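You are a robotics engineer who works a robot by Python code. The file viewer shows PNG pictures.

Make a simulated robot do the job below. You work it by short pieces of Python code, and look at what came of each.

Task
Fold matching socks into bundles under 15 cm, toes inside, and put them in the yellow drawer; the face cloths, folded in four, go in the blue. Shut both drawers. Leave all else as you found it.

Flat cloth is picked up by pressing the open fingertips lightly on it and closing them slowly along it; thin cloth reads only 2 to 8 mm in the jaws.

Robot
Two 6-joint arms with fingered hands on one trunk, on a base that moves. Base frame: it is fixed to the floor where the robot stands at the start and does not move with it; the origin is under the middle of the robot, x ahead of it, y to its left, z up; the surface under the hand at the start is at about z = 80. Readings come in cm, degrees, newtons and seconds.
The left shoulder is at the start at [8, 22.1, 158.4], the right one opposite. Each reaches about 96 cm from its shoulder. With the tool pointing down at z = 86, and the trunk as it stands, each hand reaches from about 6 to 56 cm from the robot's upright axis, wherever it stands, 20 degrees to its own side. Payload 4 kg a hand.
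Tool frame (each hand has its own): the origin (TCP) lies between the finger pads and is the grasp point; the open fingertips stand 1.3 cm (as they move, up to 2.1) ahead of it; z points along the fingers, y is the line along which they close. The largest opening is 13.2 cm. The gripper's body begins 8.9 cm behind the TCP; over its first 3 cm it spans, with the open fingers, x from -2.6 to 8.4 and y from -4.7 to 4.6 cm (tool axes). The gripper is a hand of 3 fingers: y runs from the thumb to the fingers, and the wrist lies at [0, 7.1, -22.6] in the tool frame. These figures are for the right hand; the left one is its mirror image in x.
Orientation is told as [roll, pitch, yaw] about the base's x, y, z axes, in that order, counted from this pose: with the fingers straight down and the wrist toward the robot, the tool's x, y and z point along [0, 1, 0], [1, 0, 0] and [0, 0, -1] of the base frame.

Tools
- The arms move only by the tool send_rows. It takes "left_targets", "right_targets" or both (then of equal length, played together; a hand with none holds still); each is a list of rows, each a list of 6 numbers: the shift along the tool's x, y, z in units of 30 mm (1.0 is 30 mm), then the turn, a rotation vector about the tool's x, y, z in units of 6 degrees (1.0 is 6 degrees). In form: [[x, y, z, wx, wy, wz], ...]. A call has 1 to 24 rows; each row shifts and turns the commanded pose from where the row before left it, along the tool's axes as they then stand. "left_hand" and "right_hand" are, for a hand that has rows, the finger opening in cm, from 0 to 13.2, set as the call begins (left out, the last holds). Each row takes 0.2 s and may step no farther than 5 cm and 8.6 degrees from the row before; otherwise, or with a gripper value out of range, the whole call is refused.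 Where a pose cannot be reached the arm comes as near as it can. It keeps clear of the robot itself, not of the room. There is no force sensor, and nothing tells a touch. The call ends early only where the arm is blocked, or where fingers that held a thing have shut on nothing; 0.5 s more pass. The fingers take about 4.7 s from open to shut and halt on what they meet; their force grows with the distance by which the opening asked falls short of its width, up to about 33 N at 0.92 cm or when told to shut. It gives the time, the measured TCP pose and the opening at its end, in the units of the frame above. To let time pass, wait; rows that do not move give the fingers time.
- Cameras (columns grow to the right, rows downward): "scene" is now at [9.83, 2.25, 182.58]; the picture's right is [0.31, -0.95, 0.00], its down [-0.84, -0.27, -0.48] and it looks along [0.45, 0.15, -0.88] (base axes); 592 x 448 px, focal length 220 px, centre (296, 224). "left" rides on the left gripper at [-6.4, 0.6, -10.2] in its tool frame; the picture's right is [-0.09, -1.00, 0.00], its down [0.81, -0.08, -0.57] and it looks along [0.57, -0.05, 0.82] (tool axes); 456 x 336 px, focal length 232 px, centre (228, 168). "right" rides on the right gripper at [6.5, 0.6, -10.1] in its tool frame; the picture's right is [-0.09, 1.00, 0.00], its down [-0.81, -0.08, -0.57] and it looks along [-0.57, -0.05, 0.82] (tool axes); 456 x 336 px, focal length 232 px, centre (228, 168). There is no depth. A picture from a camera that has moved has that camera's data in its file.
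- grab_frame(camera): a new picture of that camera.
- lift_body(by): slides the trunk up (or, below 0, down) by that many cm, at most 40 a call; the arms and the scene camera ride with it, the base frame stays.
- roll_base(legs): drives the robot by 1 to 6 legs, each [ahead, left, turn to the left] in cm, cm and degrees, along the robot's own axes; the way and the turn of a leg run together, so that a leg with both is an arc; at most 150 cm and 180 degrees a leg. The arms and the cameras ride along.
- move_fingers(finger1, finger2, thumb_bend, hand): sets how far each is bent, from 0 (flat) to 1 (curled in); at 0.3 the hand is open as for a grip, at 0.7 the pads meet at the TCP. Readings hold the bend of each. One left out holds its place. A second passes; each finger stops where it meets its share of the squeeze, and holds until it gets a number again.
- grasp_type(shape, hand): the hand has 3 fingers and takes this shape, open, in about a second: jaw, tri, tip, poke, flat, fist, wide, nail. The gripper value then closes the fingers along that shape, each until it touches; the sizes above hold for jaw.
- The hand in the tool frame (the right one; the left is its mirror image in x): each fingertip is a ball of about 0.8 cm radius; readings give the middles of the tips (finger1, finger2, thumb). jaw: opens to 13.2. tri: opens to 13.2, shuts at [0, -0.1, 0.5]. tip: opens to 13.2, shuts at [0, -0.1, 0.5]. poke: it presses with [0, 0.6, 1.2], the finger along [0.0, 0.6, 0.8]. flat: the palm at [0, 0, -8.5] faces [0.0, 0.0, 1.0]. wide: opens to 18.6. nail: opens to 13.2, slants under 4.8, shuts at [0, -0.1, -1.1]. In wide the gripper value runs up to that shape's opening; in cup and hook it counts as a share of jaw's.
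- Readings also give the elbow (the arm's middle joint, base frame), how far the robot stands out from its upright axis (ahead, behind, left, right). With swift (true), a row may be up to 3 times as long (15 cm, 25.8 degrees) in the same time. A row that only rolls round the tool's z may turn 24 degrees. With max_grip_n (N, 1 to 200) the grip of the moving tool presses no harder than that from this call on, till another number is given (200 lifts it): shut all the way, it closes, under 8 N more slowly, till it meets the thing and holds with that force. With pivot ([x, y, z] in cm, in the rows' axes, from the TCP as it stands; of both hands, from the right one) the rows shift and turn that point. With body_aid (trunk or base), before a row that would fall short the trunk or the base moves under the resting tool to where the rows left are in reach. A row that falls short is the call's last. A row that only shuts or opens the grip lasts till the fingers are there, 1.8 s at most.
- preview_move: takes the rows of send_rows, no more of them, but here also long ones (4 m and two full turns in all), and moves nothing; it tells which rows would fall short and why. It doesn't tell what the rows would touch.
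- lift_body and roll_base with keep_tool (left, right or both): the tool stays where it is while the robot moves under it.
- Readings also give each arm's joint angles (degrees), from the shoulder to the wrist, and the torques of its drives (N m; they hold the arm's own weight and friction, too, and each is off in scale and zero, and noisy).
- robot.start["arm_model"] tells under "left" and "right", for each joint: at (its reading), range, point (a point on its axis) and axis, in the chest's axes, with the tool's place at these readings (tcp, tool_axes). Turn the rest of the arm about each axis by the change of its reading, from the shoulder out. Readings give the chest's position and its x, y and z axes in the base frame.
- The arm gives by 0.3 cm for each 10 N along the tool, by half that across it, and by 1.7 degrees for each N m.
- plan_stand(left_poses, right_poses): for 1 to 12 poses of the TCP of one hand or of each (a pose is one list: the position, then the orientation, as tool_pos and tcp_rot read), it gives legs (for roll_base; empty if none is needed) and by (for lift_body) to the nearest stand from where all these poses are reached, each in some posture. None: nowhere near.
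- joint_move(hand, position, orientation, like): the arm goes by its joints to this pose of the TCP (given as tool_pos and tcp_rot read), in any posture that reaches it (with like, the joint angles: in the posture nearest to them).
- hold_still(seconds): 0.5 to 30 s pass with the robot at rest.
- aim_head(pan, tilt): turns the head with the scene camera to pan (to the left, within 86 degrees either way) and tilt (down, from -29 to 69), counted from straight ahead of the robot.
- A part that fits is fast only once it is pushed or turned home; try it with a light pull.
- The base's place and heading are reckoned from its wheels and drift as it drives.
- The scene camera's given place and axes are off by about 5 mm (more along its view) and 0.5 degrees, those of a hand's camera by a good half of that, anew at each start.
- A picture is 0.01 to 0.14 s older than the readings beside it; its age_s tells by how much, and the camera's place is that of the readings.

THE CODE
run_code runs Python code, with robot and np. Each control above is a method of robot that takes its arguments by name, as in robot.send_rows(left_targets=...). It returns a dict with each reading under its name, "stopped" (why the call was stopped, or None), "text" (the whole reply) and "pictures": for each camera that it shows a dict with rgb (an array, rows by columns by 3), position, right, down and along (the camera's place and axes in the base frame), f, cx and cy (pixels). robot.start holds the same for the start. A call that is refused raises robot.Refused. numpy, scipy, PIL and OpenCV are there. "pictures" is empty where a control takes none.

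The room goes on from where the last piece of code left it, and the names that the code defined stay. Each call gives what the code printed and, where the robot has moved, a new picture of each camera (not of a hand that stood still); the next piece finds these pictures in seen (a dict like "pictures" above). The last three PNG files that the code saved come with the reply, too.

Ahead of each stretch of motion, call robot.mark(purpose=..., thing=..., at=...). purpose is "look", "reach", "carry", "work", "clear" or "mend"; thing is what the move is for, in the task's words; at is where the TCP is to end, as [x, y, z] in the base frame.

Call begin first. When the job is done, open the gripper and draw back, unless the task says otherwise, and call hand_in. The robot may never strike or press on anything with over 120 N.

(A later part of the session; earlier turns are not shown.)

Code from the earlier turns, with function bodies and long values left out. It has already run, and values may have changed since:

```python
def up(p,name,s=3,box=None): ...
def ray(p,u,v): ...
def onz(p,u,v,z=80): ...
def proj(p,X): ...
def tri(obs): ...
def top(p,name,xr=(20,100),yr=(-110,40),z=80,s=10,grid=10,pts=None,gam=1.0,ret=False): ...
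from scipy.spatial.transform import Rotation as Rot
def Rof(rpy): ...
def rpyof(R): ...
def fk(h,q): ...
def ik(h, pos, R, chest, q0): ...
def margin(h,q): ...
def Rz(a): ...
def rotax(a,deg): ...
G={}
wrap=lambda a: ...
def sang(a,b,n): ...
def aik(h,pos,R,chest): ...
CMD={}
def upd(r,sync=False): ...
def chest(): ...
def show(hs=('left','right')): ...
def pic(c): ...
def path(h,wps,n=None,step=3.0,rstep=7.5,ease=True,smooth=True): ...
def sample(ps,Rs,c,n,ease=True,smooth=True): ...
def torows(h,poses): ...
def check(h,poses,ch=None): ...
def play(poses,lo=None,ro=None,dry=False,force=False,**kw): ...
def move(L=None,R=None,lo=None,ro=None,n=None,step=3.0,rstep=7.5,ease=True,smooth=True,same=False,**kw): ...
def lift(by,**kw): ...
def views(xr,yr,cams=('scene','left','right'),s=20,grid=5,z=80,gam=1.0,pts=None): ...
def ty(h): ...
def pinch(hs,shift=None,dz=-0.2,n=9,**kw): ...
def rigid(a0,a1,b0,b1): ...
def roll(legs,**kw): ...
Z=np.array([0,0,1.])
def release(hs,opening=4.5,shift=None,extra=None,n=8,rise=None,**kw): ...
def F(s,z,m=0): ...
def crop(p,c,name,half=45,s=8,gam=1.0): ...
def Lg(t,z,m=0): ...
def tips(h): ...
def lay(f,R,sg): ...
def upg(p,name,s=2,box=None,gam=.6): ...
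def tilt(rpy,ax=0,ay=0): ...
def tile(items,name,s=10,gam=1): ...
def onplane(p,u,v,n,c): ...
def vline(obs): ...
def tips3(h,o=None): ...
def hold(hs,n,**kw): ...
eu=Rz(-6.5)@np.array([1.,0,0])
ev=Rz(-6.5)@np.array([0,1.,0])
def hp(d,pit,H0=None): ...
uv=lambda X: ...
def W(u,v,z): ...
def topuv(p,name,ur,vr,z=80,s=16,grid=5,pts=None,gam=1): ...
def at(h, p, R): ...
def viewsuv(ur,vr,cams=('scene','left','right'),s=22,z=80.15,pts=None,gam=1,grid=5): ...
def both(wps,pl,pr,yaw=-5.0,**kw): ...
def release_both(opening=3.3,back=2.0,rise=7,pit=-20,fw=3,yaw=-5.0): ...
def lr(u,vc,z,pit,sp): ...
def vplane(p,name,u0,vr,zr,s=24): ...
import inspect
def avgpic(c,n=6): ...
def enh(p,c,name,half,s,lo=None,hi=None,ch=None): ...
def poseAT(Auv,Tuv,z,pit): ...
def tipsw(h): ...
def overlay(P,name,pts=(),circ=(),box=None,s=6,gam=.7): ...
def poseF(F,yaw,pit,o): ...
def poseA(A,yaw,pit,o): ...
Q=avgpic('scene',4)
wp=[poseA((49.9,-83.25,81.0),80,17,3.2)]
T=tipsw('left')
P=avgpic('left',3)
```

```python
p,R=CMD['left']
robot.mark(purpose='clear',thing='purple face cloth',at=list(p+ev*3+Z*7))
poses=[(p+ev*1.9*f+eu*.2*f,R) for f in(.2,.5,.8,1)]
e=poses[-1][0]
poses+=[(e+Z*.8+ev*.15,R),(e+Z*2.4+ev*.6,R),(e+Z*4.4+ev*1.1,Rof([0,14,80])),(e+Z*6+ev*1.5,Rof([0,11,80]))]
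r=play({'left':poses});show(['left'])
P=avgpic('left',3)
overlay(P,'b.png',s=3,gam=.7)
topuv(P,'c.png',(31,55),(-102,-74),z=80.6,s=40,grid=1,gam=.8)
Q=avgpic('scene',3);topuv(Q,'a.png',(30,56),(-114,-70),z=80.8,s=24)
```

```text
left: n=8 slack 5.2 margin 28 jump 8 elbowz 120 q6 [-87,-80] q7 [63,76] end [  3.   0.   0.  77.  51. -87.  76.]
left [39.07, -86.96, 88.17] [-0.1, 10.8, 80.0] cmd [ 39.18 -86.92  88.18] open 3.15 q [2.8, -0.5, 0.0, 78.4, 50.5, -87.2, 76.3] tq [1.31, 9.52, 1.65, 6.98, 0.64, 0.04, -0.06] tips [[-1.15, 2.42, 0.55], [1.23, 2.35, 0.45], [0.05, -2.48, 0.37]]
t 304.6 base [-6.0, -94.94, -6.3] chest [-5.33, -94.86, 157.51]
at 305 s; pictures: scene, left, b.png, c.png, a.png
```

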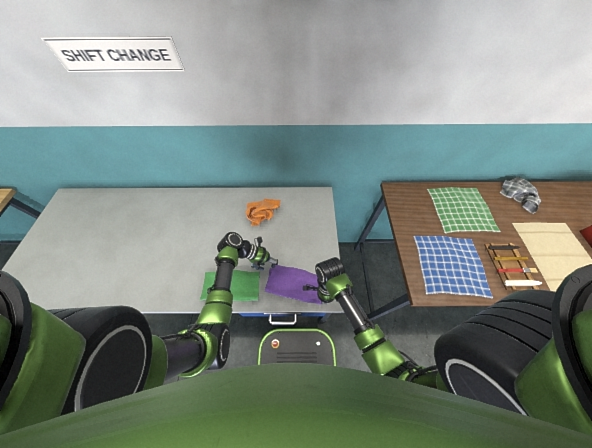

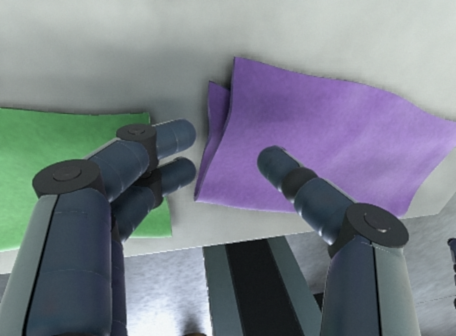

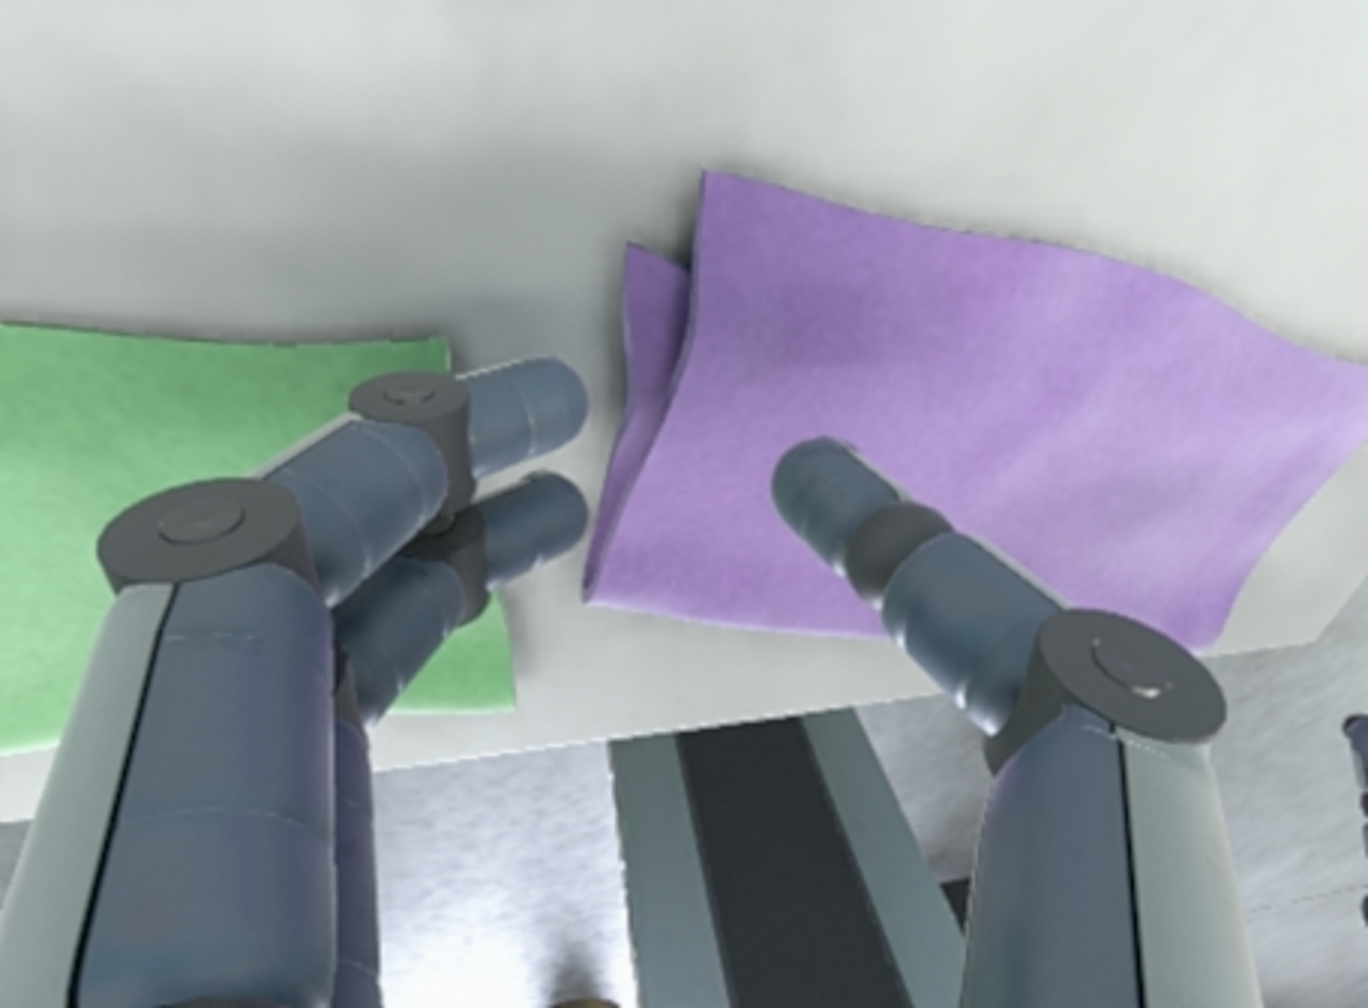

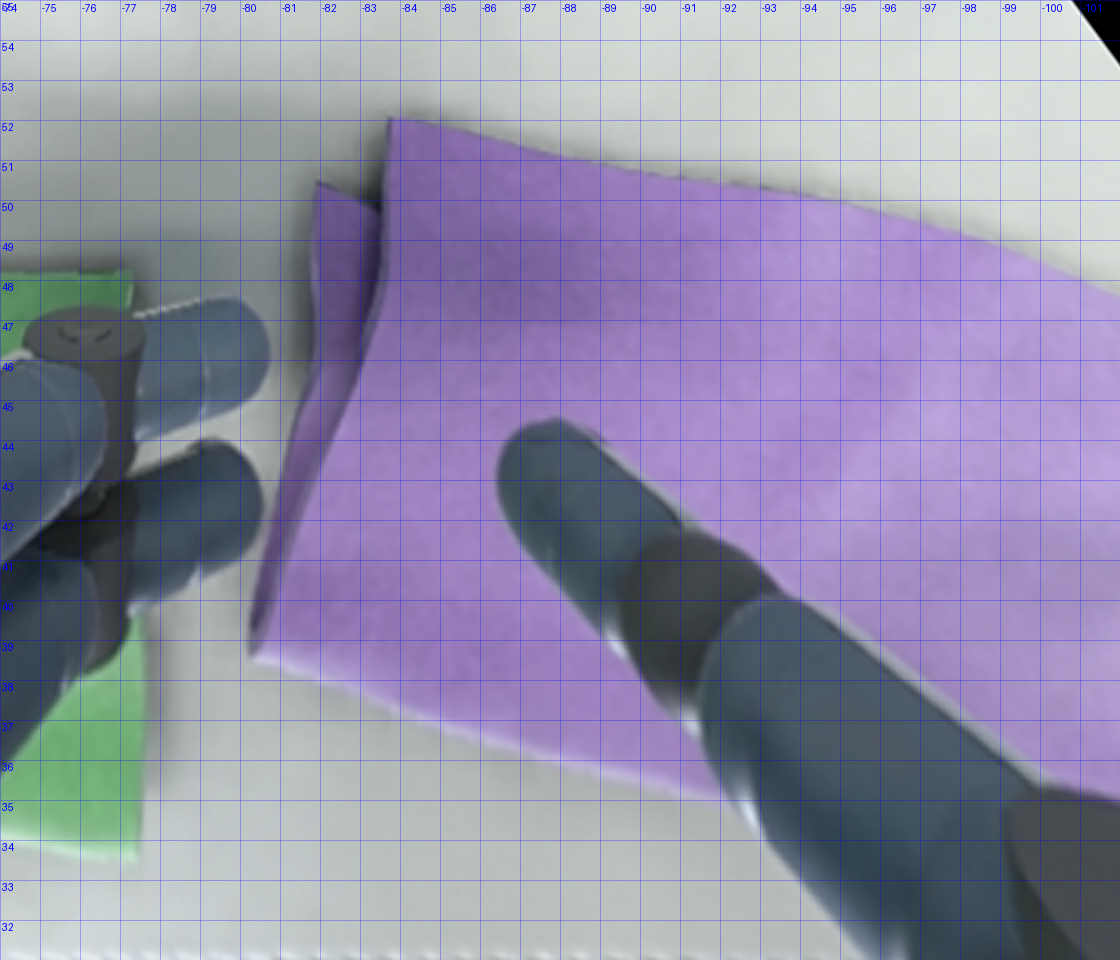

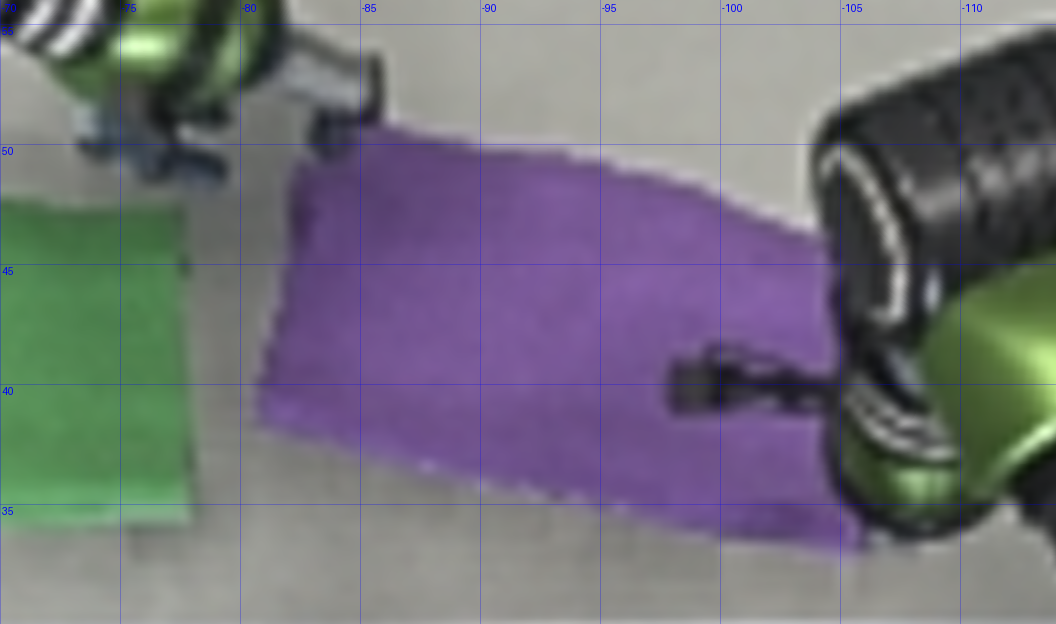

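```python
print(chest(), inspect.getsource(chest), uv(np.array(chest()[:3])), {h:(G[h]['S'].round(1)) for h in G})
Q=avgpic('scene',8);topuv(Q,'a.png',(66,98),(-94,-60),z=80.5,s=30,grid=2)
def chuv(u,v,z,hd=-6.4):
    c=W(u,v,z);return [c[0],c[1],z,hd]
for bu in(20,24):
  for cz in(135,142,150):
    ch=chuv(bu+.5,-76,cz);out=[]
    for h,v,ys in(('left',-69,(-6.5,40,84,120,150)),('right',-84,(-6.5,-53,-96,-133,-163))):
        for y in ys:
            q,m,sl,el=aik(h,W(86,v,81.6),Rof([0,0,y]),ch)[0];out.append(f'{h[0]}{y:.0f}:m{m:.0f}/s{sl:.0f}')
    print(bu,cz,' '.join(out))
```

```text
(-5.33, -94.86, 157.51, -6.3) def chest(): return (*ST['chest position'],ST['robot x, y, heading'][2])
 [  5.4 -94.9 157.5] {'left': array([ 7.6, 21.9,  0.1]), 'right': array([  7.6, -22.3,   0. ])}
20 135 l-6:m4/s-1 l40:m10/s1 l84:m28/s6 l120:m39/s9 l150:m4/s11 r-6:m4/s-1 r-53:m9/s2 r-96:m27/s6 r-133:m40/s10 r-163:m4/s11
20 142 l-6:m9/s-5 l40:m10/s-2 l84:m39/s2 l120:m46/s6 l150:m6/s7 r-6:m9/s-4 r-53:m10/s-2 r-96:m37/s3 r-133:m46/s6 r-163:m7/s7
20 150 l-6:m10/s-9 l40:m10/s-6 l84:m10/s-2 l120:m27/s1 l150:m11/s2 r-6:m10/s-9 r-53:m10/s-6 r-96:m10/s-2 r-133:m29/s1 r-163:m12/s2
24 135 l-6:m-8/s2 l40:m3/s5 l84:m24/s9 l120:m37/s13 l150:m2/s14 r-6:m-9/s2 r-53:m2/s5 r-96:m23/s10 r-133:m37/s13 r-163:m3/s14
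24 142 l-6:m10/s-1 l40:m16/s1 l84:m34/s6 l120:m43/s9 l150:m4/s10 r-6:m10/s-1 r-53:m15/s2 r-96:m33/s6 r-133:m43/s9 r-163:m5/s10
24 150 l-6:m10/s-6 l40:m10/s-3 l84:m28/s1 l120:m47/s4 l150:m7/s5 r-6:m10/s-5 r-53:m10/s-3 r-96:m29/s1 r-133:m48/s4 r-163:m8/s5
at 305 s; pictures: a.png
```

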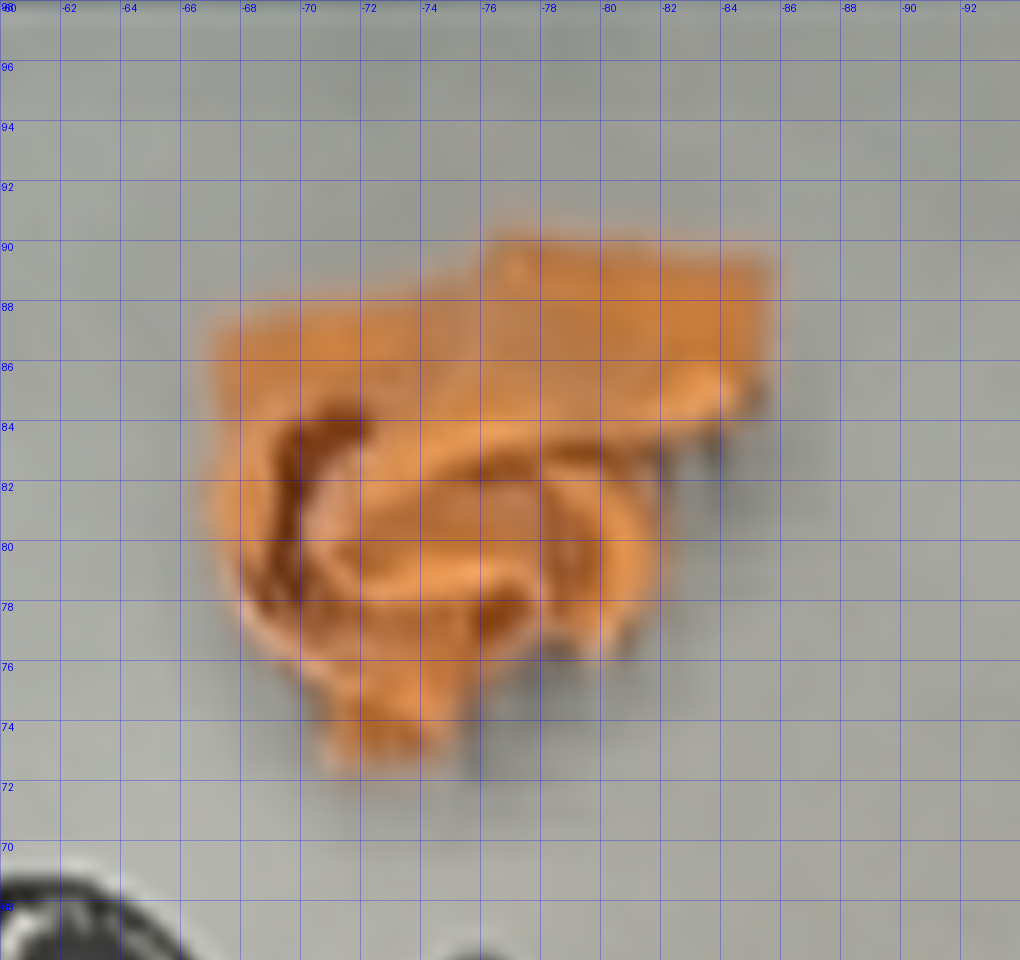

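```python
def Rl(yaw,lean=0,pit=0):
    # lean: fingers swung forward (+u) by this many degrees
    return Rot.from_rotvec(-np.radians(lean)*ev).as_matrix()@Rof([0,pit,yaw])
for bu,cz in((20,139),(20,143),(23,143),(23,147)):
    ch=chuv(bu+.5,-76,cz);print(bu,cz)
    for yl in(84,105):
      for name,u,z,lean in(('pinch',87,81.6,0),('up',84,110,20),('up',84,110,40),('touch',76,105,30),('mid',57,93,20),('mid',57,93,35),('end',68,82.5,0),('end',68,82.5,20)):
        out=[]
        for h,v,y in(('left',-67,yl),('right',-86,-13-yl)):
            q,m,sl,el=aik(h,W(u,v,z),Rl(y,lean),ch)[0];out.append(f'{h[0]} m{m:.0f}/s{sl:.0f} q6 {q[5]:.0f} q4 {q[3]:.0f} q7 {q[6]:.0f} el {uv(el).round()}')
        print('  ',yl,name,lean,' | '.join(out))
```

```text
20 139
   84 pinch 0 l m33/s3 q6 -82 q4 47 q7 91 el [ 54. -57. 111.] | r m33/s4 q6 -82 q4 48 q7 91 el [ 53. -96. 111.]
   84 up 20 l m8/s23 q6 -107 q4 106 q7 112 el [ 50. -57. 109.] | r m8/s23 q6 -107 q4 107 q7 112 el [ 50. -96. 109.]
   84 up 40 l m23/s29 q6 -92 q4 118 q7 99 el [ 44. -56. 105.] | r m23/s29 q6 -92 q4 118 q7 99 el [ 44. -96. 105.]
   84 touch 30 l m18/s32 q6 -97 q4 125 q7 106 el [ 38. -56. 103.] | r m17/s32 q6 -98 q4 126 q7 105 el [ 38. -97. 103.]
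   84 mid 20 l m9/s39 q6 -86 q4 138 q7 105 el [ 18. -51. 103.] | r m9/s39 q6 -86 q4 138 q7 104 el [  18. -101.  103.]
   84 mid 35 l m8/s40 q6 -64 q4 139 q7 95 el [ 12. -48. 105.] | r m8/s40 q6 -65 q4 139 q7 93 el [  12. -104.  106.]
   84 end 0 l m22/s19 q6 -93 q4 98 q7 104 el [ 34. -55. 102.] | r m21/s20 q6 -94 q4 99 q7 104 el [ 34. -98. 102.]
   84 end 20 l m39/s24 q6 -76 q4 108 q7 92 el [ 26. -54. 101.] | r m38/s24 q6 -77 q4 109 q7 91 el [ 26. -98. 101.]
   105 pinch 0 l m44/s6 q6 -71 q4 57 q7 111 el [ 50. -57. 109.] | r m43/s6 q6 -72 q4 58 q7 111 el [ 50. -96. 109.]
   105 up 20 l m19/s25 q6 -96 q4 111 q7 128 el [ 48. -57. 107.] | r m19/s25 q6 -96 q4 111 q7 128 el [ 48. -96. 107.]
   105 up 40 l m26/s30 q6 -77 q4 121 q7 116 el [ 41. -56. 104.] | r m26/s30 q6 -78 q4 121 q7 115 el [ 41. -96. 104.]
   105 touch 30 l m19/s34 q6 -83 q4 128 q7 122 el [ 36. -55. 102.] | r m19/s34 q6 -84 q4 128 q7 121 el [ 36. -97. 102.]
   105 mid 20 l m8/s40 q6 -69 q4 139 q7 124 el [ 16. -50. 104.] | r m8/s40 q6 -70 q4 139 q7 122 el [  15. -102.  104.]
   105 mid 35 l m9/s39 q6 -45 q4 138 q7 116 el [ 11. -46. 106.] | r m8/s39 q6 -46 q4 139 q7 113 el [  10. -106.  107.]
   105 end 0 l m34/s21 q6 -81 q4 102 q7 122 el [ 32. -55. 102.] | r m34/s21 q6 -81 q4 103 q7 121 el [ 32. -98. 102.]
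   105 end 20 l m37/s25 q6 -60 q4 110 q7 110 el [ 24. -53. 102.] | r m36/s25 q6 -61 q4 111 q7 109 el [ 24. -99. 102.]
20 143
   84 pinch 0 l m32/s1 q6 -74 q4 34 q7 84 el [ 55. -57. 117.] | r m33/s1 q6 -75 q4 35 q7 84 el [ 55. -96. 117.]
   84 up 20 l m12/s22 q6 -103 q4 105 q7 109 el [ 48. -56. 111.] | r m12/s22 q6 -103 q4 105 q7 108 el [ 48. -96. 111.]
   84 up 40 l m29/s27 q6 -86 q4 116 q7 96 el [ 41. -56. 108.] | r m28/s28 q6 -87 q4 116 q7 95 el [ 41. -97. 108.]
   84 touch 30 l m23/s31 q6 -92 q4 122 q7 102 el [ 36. -55. 106.] | r m23/s31 q6 -92 q4 122 q7 101 el [ 36. -97. 106.]
   84 mid 20 l m15/s36 q6 -79 q4 132 q7 101 el [ 17. -51. 107.] | r m15/s36 q6 -80 q4 132 q7 99 el [  16. -101.  107.]
   84 mid 35 l m14/s36 q6 -58 q4 133 q7 91 el [ 12. -48. 110.] | r m14/s36 q6 -59 q4 133 q7 89 el [  11. -104.  110.]
   84 end 0 l m27/s17 q6 -88 q4 92 q7 100 el [ 34. -55. 106.] | r m26/s17 q6 -89 q4 92 q7 99 el [ 34. -98. 106.]
   84 end 20 l m45/s21 q6 -70 q4 102 q7 88 el [ 26. -54. 105.] | r m44/s21 q6 -71 q4 102 q7 87 el [ 26. -98. 105.]
   105 pinch 0 l m45/s3 q6 -65 q4 47 q7 106 el [ 52. -57. 114.] | r m46/s3 q6 -65 q4 48 q7 105 el [ 52. -96. 114.]
   105 up 20 l m24/s24 q6 -91 q4 109 q7 125 el [ 46. -56. 110.] | r m24/s24 q6 -91 q4 109 q7 125 el [ 46. -96. 110.]
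   105 up 40 l m29/s28 q6 -72 q4 118 q7 112 el [ 39. -56. 107.] | r m29/s29 q6 -72 q4 118 q7 112 el [ 39. -97. 107.]
   105 touch 30 l m23/s32 q6 -77 q4 124 q7 118 el [ 33. -55. 106.] | r m22/s32 q6 -78 q4 125 q7 117 el [ 33. -97. 106.]
   105 mid 20 l m14/s36 q6 -62 q4 133 q7 120 el [ 15. -50. 108.] | r m14/s37 q6 -63 q4 133 q7 118 el [  14. -102.  108.]
   105 mid 35 l m15/s36 q6 -39 q4 132 q7 112 el [ 11. -46. 111.] | r m15/s36 q6 -40 q4 132 q7 108 el [  10. -106.  111.]
   105 end 0 l m40/s18 q6 -75 q4 96 q7 118 el [ 32. -55. 106.] | r m39/s19 q6 -76 q4 96 q7 117 el [ 31. -98. 106.]
   105 end 20 l m44/s22 q6 -55 q4 103 q7 105 el [ 24. -53. 106.] | r m43/s22 q6 -55 q4 104 q7 104 el [ 24. -99. 106.]
23 143
   84 pinch 0 l m36/s4 q6 -79 q4 49 q7 89 el [ 54. -56. 113.] | r m35/s4 q6 -80 q4 50 q7 89 el [ 54. -96. 113.]
   84 up 20 l m11/s25 q6 -104 q4 111 q7 111 el [ 49. -56. 110.] | r m10/s25 q6 -105 q4 111 q7 110 el [ 49. -96. 110.]
   84 up 40 l m26/s30 q6 -88 q4 121 q7 97 el [ 42. -56. 107.] | r m26/s30 q6 -88 q4 121 q7 96 el [ 42. -97. 107.]
   84 touch 30 l m20/s33 q6 -92 q4 127 q7 103 el [ 36. -55. 106.] | r m20/s33 q6 -93 q4 127 q7 102 el [ 36. -97. 106.]
   84 mid 20 l m12/s37 q6 -76 q4 135 q7 102 el [ 17. -50. 108.] | r m12/s38 q6 -77 q4 135 q7 100 el [  17. -102.  108.]
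   84 mid 35 l m12/s37 q6 -54 q4 135 q7 93 el [ 13. -46. 111.] | r m12/s38 q6 -55 q4 135 q7 91 el [  12. -106.  111.]
   84 end 0 l m27/s19 q6 -88 q4 97 q7 101 el [ 34. -54. 106.] | r m26/s19 q6 -89 q4 97 q7 100 el [ 34. -98. 105.]
   84 end 20 l m41/s23 q6 -70 q4 106 q7 88 el [ 27. -53. 106.] | r m41/s23 q6 -70 q4 106 q7 87 el [ 26. -99. 106.]
   105 pinch 0 l m47/s6 q6 -68 q4 58 q7 109 el [ 51. -56. 111.] | r m46/s6 q6 -69 q4 59 q7 109 el [ 51. -96. 111.]
   105 up 20 l m22/s27 q6 -93 q4 115 q7 127 el [ 47. -56. 109.] | r m22/s27 q6 -93 q4 115 q7 126 el [ 47. -96. 109.]
   105 up 40 l m24/s31 q6 -72 q4 123 q7 114 el [ 39. -56. 106.] | r m24/s31 q6 -73 q4 123 q7 113 el [ 39. -97. 106.]
   105 touch 30 l m18/s34 q6 -77 q4 129 q7 119 el [ 34. -54. 106.] | r m17/s35 q6 -78 q4 130 q7 118 el [ 34. -98. 105.]
   105 mid 20 l m11/s38 q6 -59 q4 136 q7 122 el [ 15. -48. 110.] | r m11/s38 q6 -60 q4 136 q7 120 el [  15. -104.  110.]
   105 mid 35 l m13/s37 q6 -34 q4 134 q7 119 el [ 12. -43. 112.] | r m13/s37 q6 -35 q4 134 q7 114 el [  12. -108.  112.]
   105 end 0 l m40/s20 q6 -75 q4 101 q7 119 el [ 32. -54. 105.] | r m39/s21 q6 -76 q4 101 q7 118 el [ 32. -98. 105.]
   105 end 20 l m40/s23 q6 -53 q4 107 q7 106 el [ 24. -52. 106.] | r m40/s24 q6 -54 q4 107 q7 105 el [  24. -100.  106.]
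23 147
   84 pinch 0 l m33/s1 q6 -71 q4 35 q7 82 el [ 56. -57. 119.] | r m34/s2 q6 -72 q4 36 q7 82 el [ 56. -96. 119.]
   84 up 20 l m15/s24 q6 -100 q4 108 q7 107 el [ 47. -56. 113.] | r m15/s24 q6 -100 q4 109 q7 106 el [ 47. -96. 113.]
   84 up 40 l m29/s28 q6 -82 q4 118 q7 93 el [ 40. -55. 110.] | r m29/s29 q6 -83 q4 118 q7 93 el [ 40. -97. 110.]
   84 touch 30 l m24/s31 q6 -86 q4 123 q7 98 el [ 34. -55. 110.] | r m23/s31 q6 -87 q4 124 q7 98 el [ 34. -98. 109.]
   84 mid 20 l m18/s34 q6 -70 q4 129 q7 98 el [ 16. -49. 113.] | r m18/s34 q6 -71 q4 129 q7 96 el [  16. -102.  113.]
   84 mid 35 l m19/s34 q6 -48 q4 128 q7 89 el [ 13. -46. 115.] | r m19/s34 q6 -49 q4 128 q7 86 el [  12. -106.  115.]
   84 end 0 l m32/s16 q6 -83 q4 90 q7 97 el [ 34. -54. 110.] | r m31/s16 q6 -84 q4 90 q7 96 el [ 34. -98. 109.]
   84 end 20 l m48/s19 q6 -64 q4 99 q7 84 el [ 27. -53. 110.] | r m48/s20 q6 -65 q4 99 q7 83 el [ 27. -99. 110.]
   105 pinch 0 l m45/s3 q6 -61 q4 47 q7 103 el [ 52. -57. 116.] | r m46/s3 q6 -62 q4 48 q7 103 el [ 52. -96. 116.]
   105 up 20 l m28/s26 q6 -87 q4 112 q7 123 el [ 45. -56. 112.] | r m27/s26 q6 -88 q4 113 q7 123 el [ 45. -96. 112.]
   105 up 40 l m28/s29 q6 -67 q4 119 q7 110 el [ 37. -55. 110.] | r m27/s30 q6 -67 q4 120 q7 109 el [ 37. -97. 110.]
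   105 touch 30 l m22/s32 q6 -71 q4 125 q7 115 el [ 32. -54. 109.] | r m22/s32 q6 -72 q4 125 q7 114 el [ 32. -98. 109.]
   105 mid 20 l m18/s34 q6 -53 q4 129 q7 118 el [ 15. -48. 114.] | r m18/s34 q6 -54 q4 129 q7 116 el [  14. -104.  114.]
   105 mid 35 l m20/s33 q6 -29 q4 127 q7 114 el [ 13. -43. 116.] | r m20/s33 q6 -30 q4 127 q7 109 el [  12. -108.  116.]
   105 end 0 l m46/s17 q6 -69 q4 94 q7 115 el [ 32. -54. 109.] | r m45/s18 q6 -70 q4 94 q7 114 el [ 32. -98. 109.]
   105 end 20 l m47/s20 q6 -48 q4 100 q7 101 el [ 25. -53. 110.] | r m47/s20 q6 -49 q4 100 q7 99 el [  25. -100.  110.]
at 305 s; pictures: none, as the robot has not moved
```

```python
robot.mark(purpose='reach',thing='orange face cloth',at=list(W(86,-76,95)))
r=roll([[3,10,0],[13.6,8.7,0]]);print(r.get('stopped'));show();print(uv(np.array(chest()[:3])))
Q=avgpic('scene',8);topuv(Q,'a.png',(66,98),(-94,-60),z=80.5,s=30,grid=2)
```

```text
None
left [57.46, -70.45, 88.22] [-0.2, 10.8, 79.9] cmd [ 57.46 -70.45  88.22] open 3.15 q [2.8, -0.6, 0.0, 78.4, 50.4, -87.2, 76.4] tq [1.59, 10.64, 1.41, 6.69, 0.69, 0.06, -0.18] tips [[-1.15, 2.42, 0.55], [1.23, 2.35, 0.45], [0.05, -2.48, 0.37]]
right [45.14, -92.83, 89.75] [0.2, -19.9, -6.4] cmd [ 45.14 -92.83  89.75] open 3.38 q [-24.4, -16.1, 0.0, 100.7, 8.5, -102.7, 24.9] tq [0.67, 3.77, 0.41, 7.71, -0.08, -0.22, -0.2] tips [[1.26, 2.45, 0.52], [-1.23, 2.53, 0.62], [0.09, -2.59, 0.43]]
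t 307.7 base [12.61, -78.09, -6.3] chest [13.02, -78.34, 157.51]
[ 21.8 -76.4 157.5]
at 308 s; pictures: scene, right, left, a.png
```

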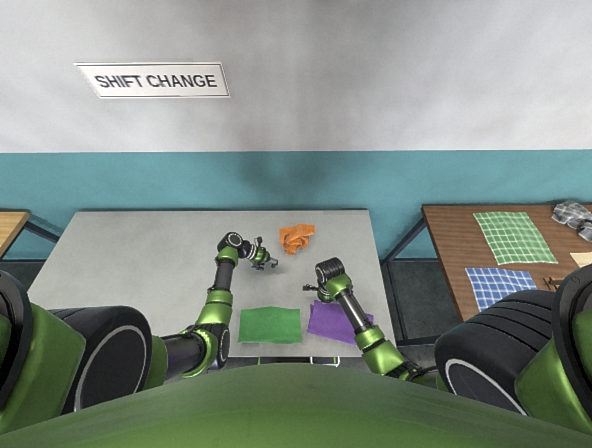

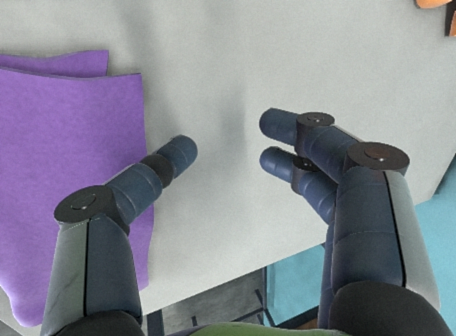

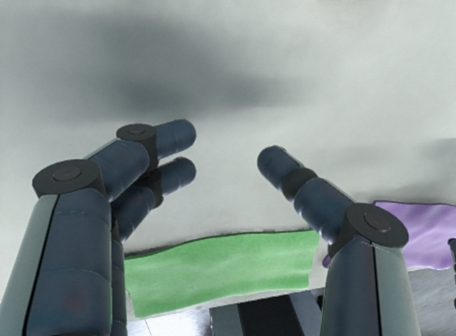

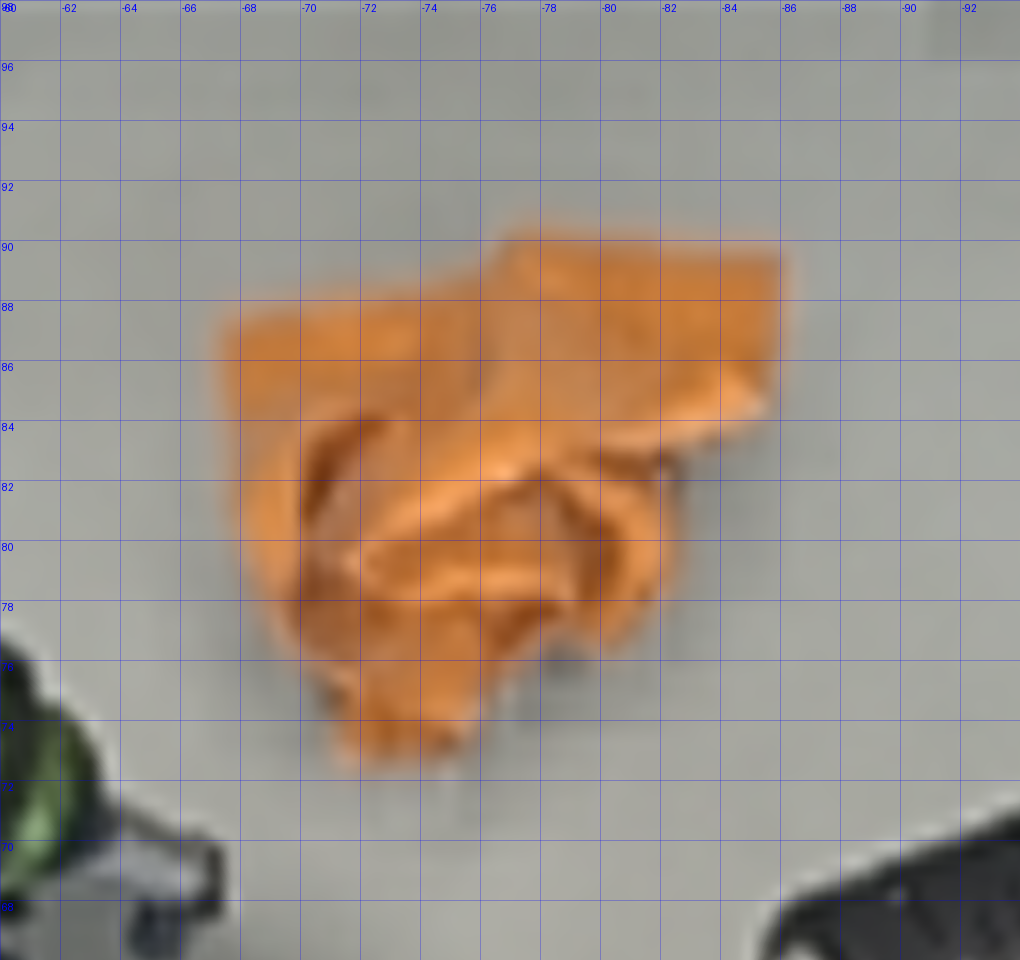

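```python
print('wall foot',uv(onz(Q,400,259,0)),uv(onz(Q,15,266,0)),'table back',uv(onz(Q,300,210,80)))
move(L=[(W(74,-64,98),Rl(84,5)),(W(86.5,-67,108),Rl(88,0))],R=[(W(68,-88,99),Rl(-45,12)),(W(88,-86,108),Rl(-97,0))],same=True,dry=True,step=3.6,rstep=8)
for z in(91.5,81.6):
    for h,u,v,y in(('left',86.5,-67,88),('right',88,-86,-97)):
        q,m,sl,el=aik(h,W(u,v,z),Rl(y),(*chest()[:2],141,chest()[3]))[0];print(h,z,q.round(),m,sl)
```

```text
wall foot [ 101.5 -167.1    0. ] [ 94.1 166.    0. ] table back [ 99.4 -78.3  80. ]
  left: n=13 slack 9.1 margin 22 jump 4 elbowz 120 q6 [-93,-87] q7 [78,105] end [ -6.  31.   0.  70.  39. -92. 105.]
  right: n=13 slack 7.5 margin 1 jump 8 elbowz 120 q6 [-114,-93] q7 [27,100] end [ -5.  34.   0.  65.  40. -93. 100.]
left 91.5 [ -6.  31.   0.  70.  39. -92. 105.] 22.51793391745896 9.12648899756178
right 91.5 [ -5.  34.   0.  65.  40. -93. 100.] 21.605372710153844 7.482343671782672
left 81.6 [ -6.  32.   0.  52.  40. -79.  94.] 35.9162606678246 4.289819064030269
right 81.6 [ -5.  37.   0.  44.  41. -79.  89.] 35.73401114409032 2.767692133504198
at 308 s; pictures: none, as the robot has not moved
```

```python
robot.mark(purpose='reach',thing='orange face cloth: two far corners',at=list(W(87,-76.5,91.5)))
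r=move(L=[(W(74,-64,97),Rl(84,5)),(W(86,-66.5,108),Rl(88,0))],R=[(W(67,-88,96),Rl(-56,14)),(W(87.5,-86,108),Rl(-97,0))],same=True,step=3.6,rstep=8,lo=4.7,ro=4.7)
print(r.get('stopped'))
r=lift(-16.5);print(r.get('stopped'));show()
V={c:avgpic(c,3) for c in('left','right','scene')}
for c in('left','right'): overlay(V[c],f'f_{c}.png',s=3,gam=.85)
topuv(V['scene'],'a.png',(66,98),(-94,-60),z=80.5,s=30,grid=2)
```

```text
left: n=14 slack 9.6 margin 22 jump 4 elbowz 120 q6 [-93,-87] q7 [78,105] end [ -5.  30.   0.  72.  39. -93. 105.]
  right: n=14 slack 7.9 margin 10 jump 7 elbowz 120 q6 [-105,-94] q7 [27,101] end [ -5.  33.   0.  66.  40. -94. 101.]
None
None
left [78.08, -75.82, 91.5] [0.2, -0.2, 88.1] cmd [ 78.08 -75.82  91.5 ] open 4.65 q [-5.7, 29.3, 0.0, 73.9, 39.2, -93.8, 106.1] tq [1.68, 22.73, 1.41, 7.61, 0.51, 0.24, -0.09] tips [[-1.17, 3.11, 0.45], [1.31, 3.22, 0.61], [0.06, -3.29, 0.41]]
right [77.35, -95.33, 91.53] [-0.1, 0.1, -96.9] cmd [ 77.35 -95.33  91.53] open 4.65 q [-5.1, 32.5, 0.0, 68.7, 40.0, -94.8, 101.5] tq [0.34, 20.66, 0.2, 8.44, 0.42, 0.06, -0.14] tips [[1.22, 3.16, 0.57], [-1.14, 3.12, 0.66], [0.04, -3.31, 0.33]]
t 313.5 base [12.61, -78.09, -6.3] chest [13.48, -78.35, 141.01]
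at 314 s; pictures: scene, right, left, f_left.png, f_right.png, a.png
```

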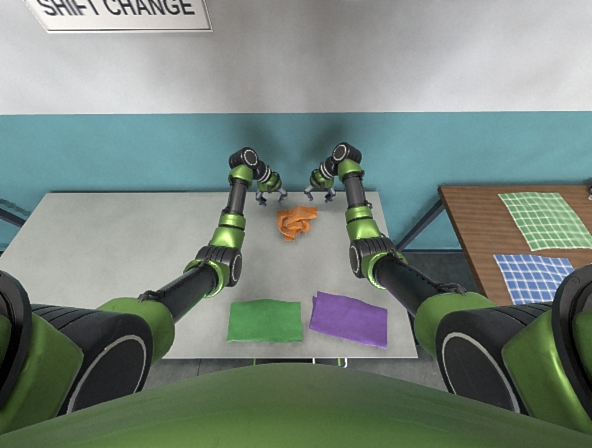

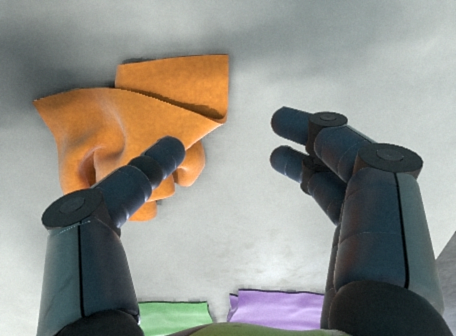

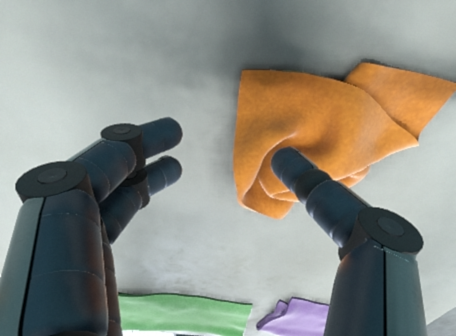

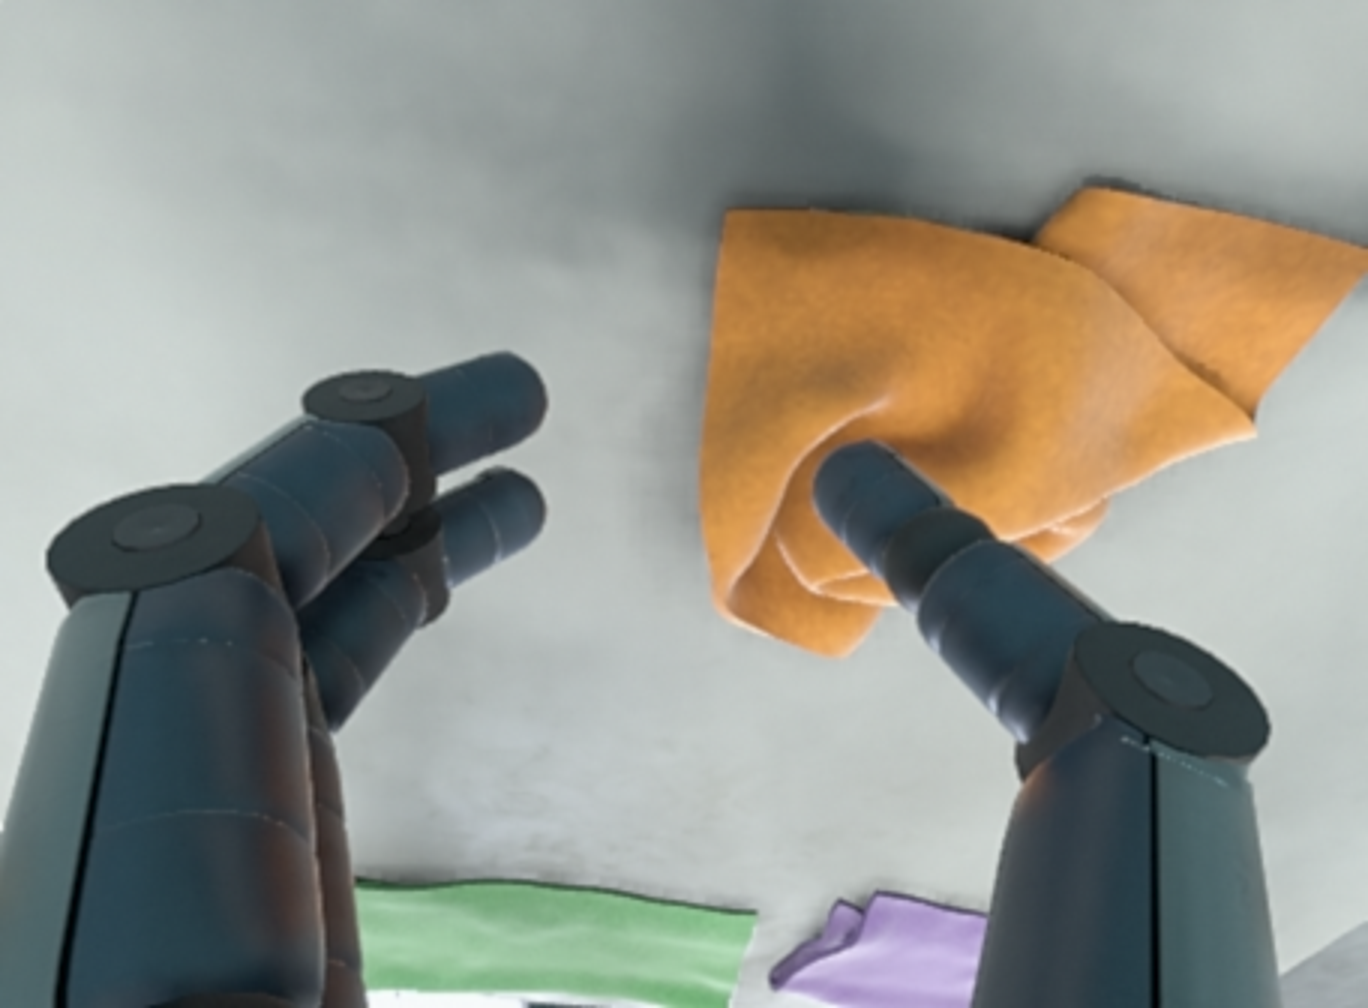

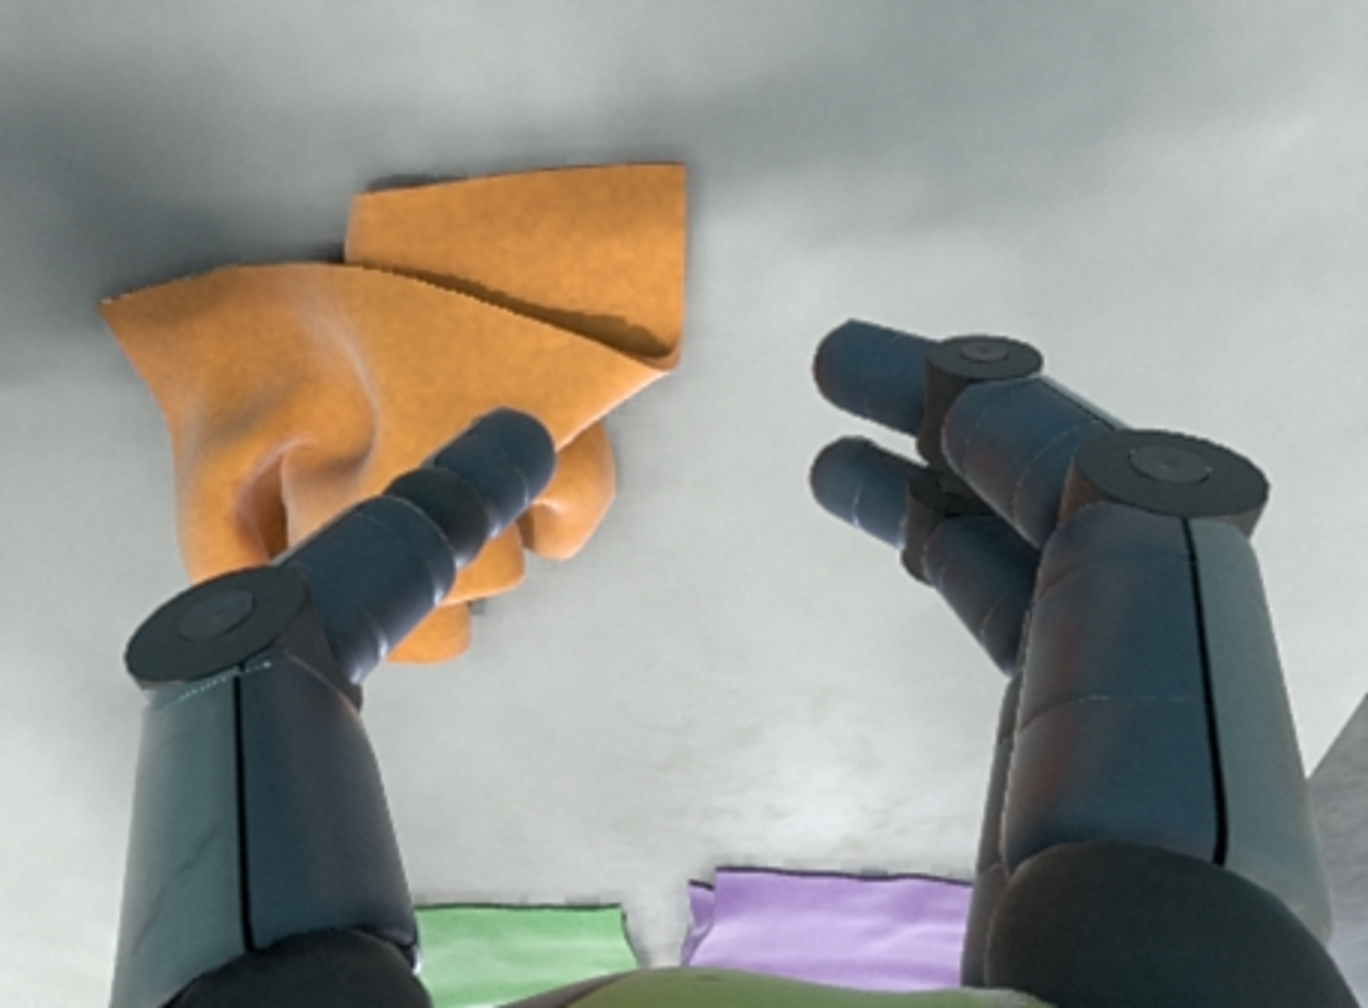

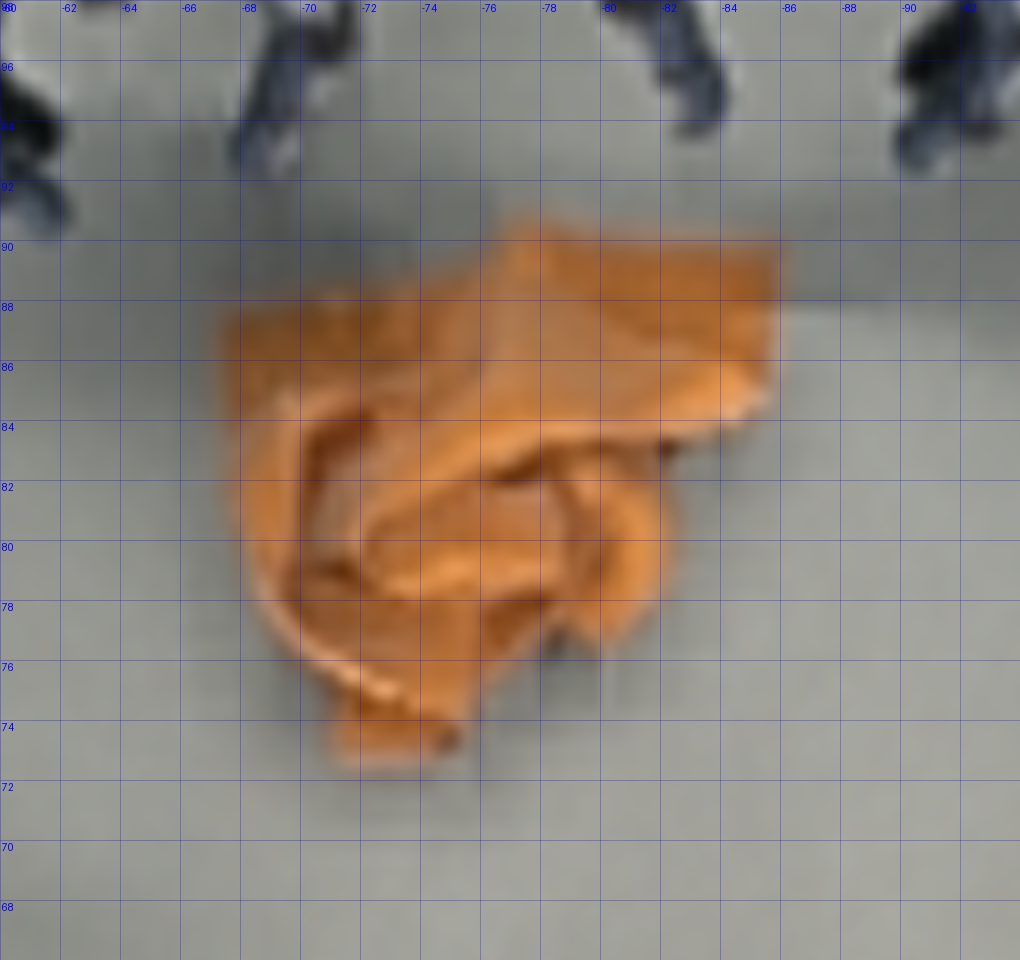

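```python
L_,R_=V['left'],V['right']
for n,a,b in(('C1',(726,211),(100,304)),('fold',(1255,436),(672,372)),('flapL',(1085,186),(355,195)),('dimple',(890,397),(315,438))):
    X=tri(L_,(a[0]/3-.33,a[1]/3-.33),R_,(b[0]/3-.33,b[1]/3-.33)) if len(inspect.signature(tri).parameters)==4 else None
    print(n,X)
topuv(L_,'a.png',(76,94),(-88,-62),z=80.4,s=45,grid=1);topuv(R_,'b.png',(76,94),(-90,-64),z=80.4,s=45,grid=1)
print(uv(L_['position']),uv(R_['position']))
```

```text
C1 None
fold None
flapL None
dimple None
[ 92.6 -65.4 101.7] [ 94.1 -86.7 101.7]
at 314 s; pictures: a.png, b.png
```

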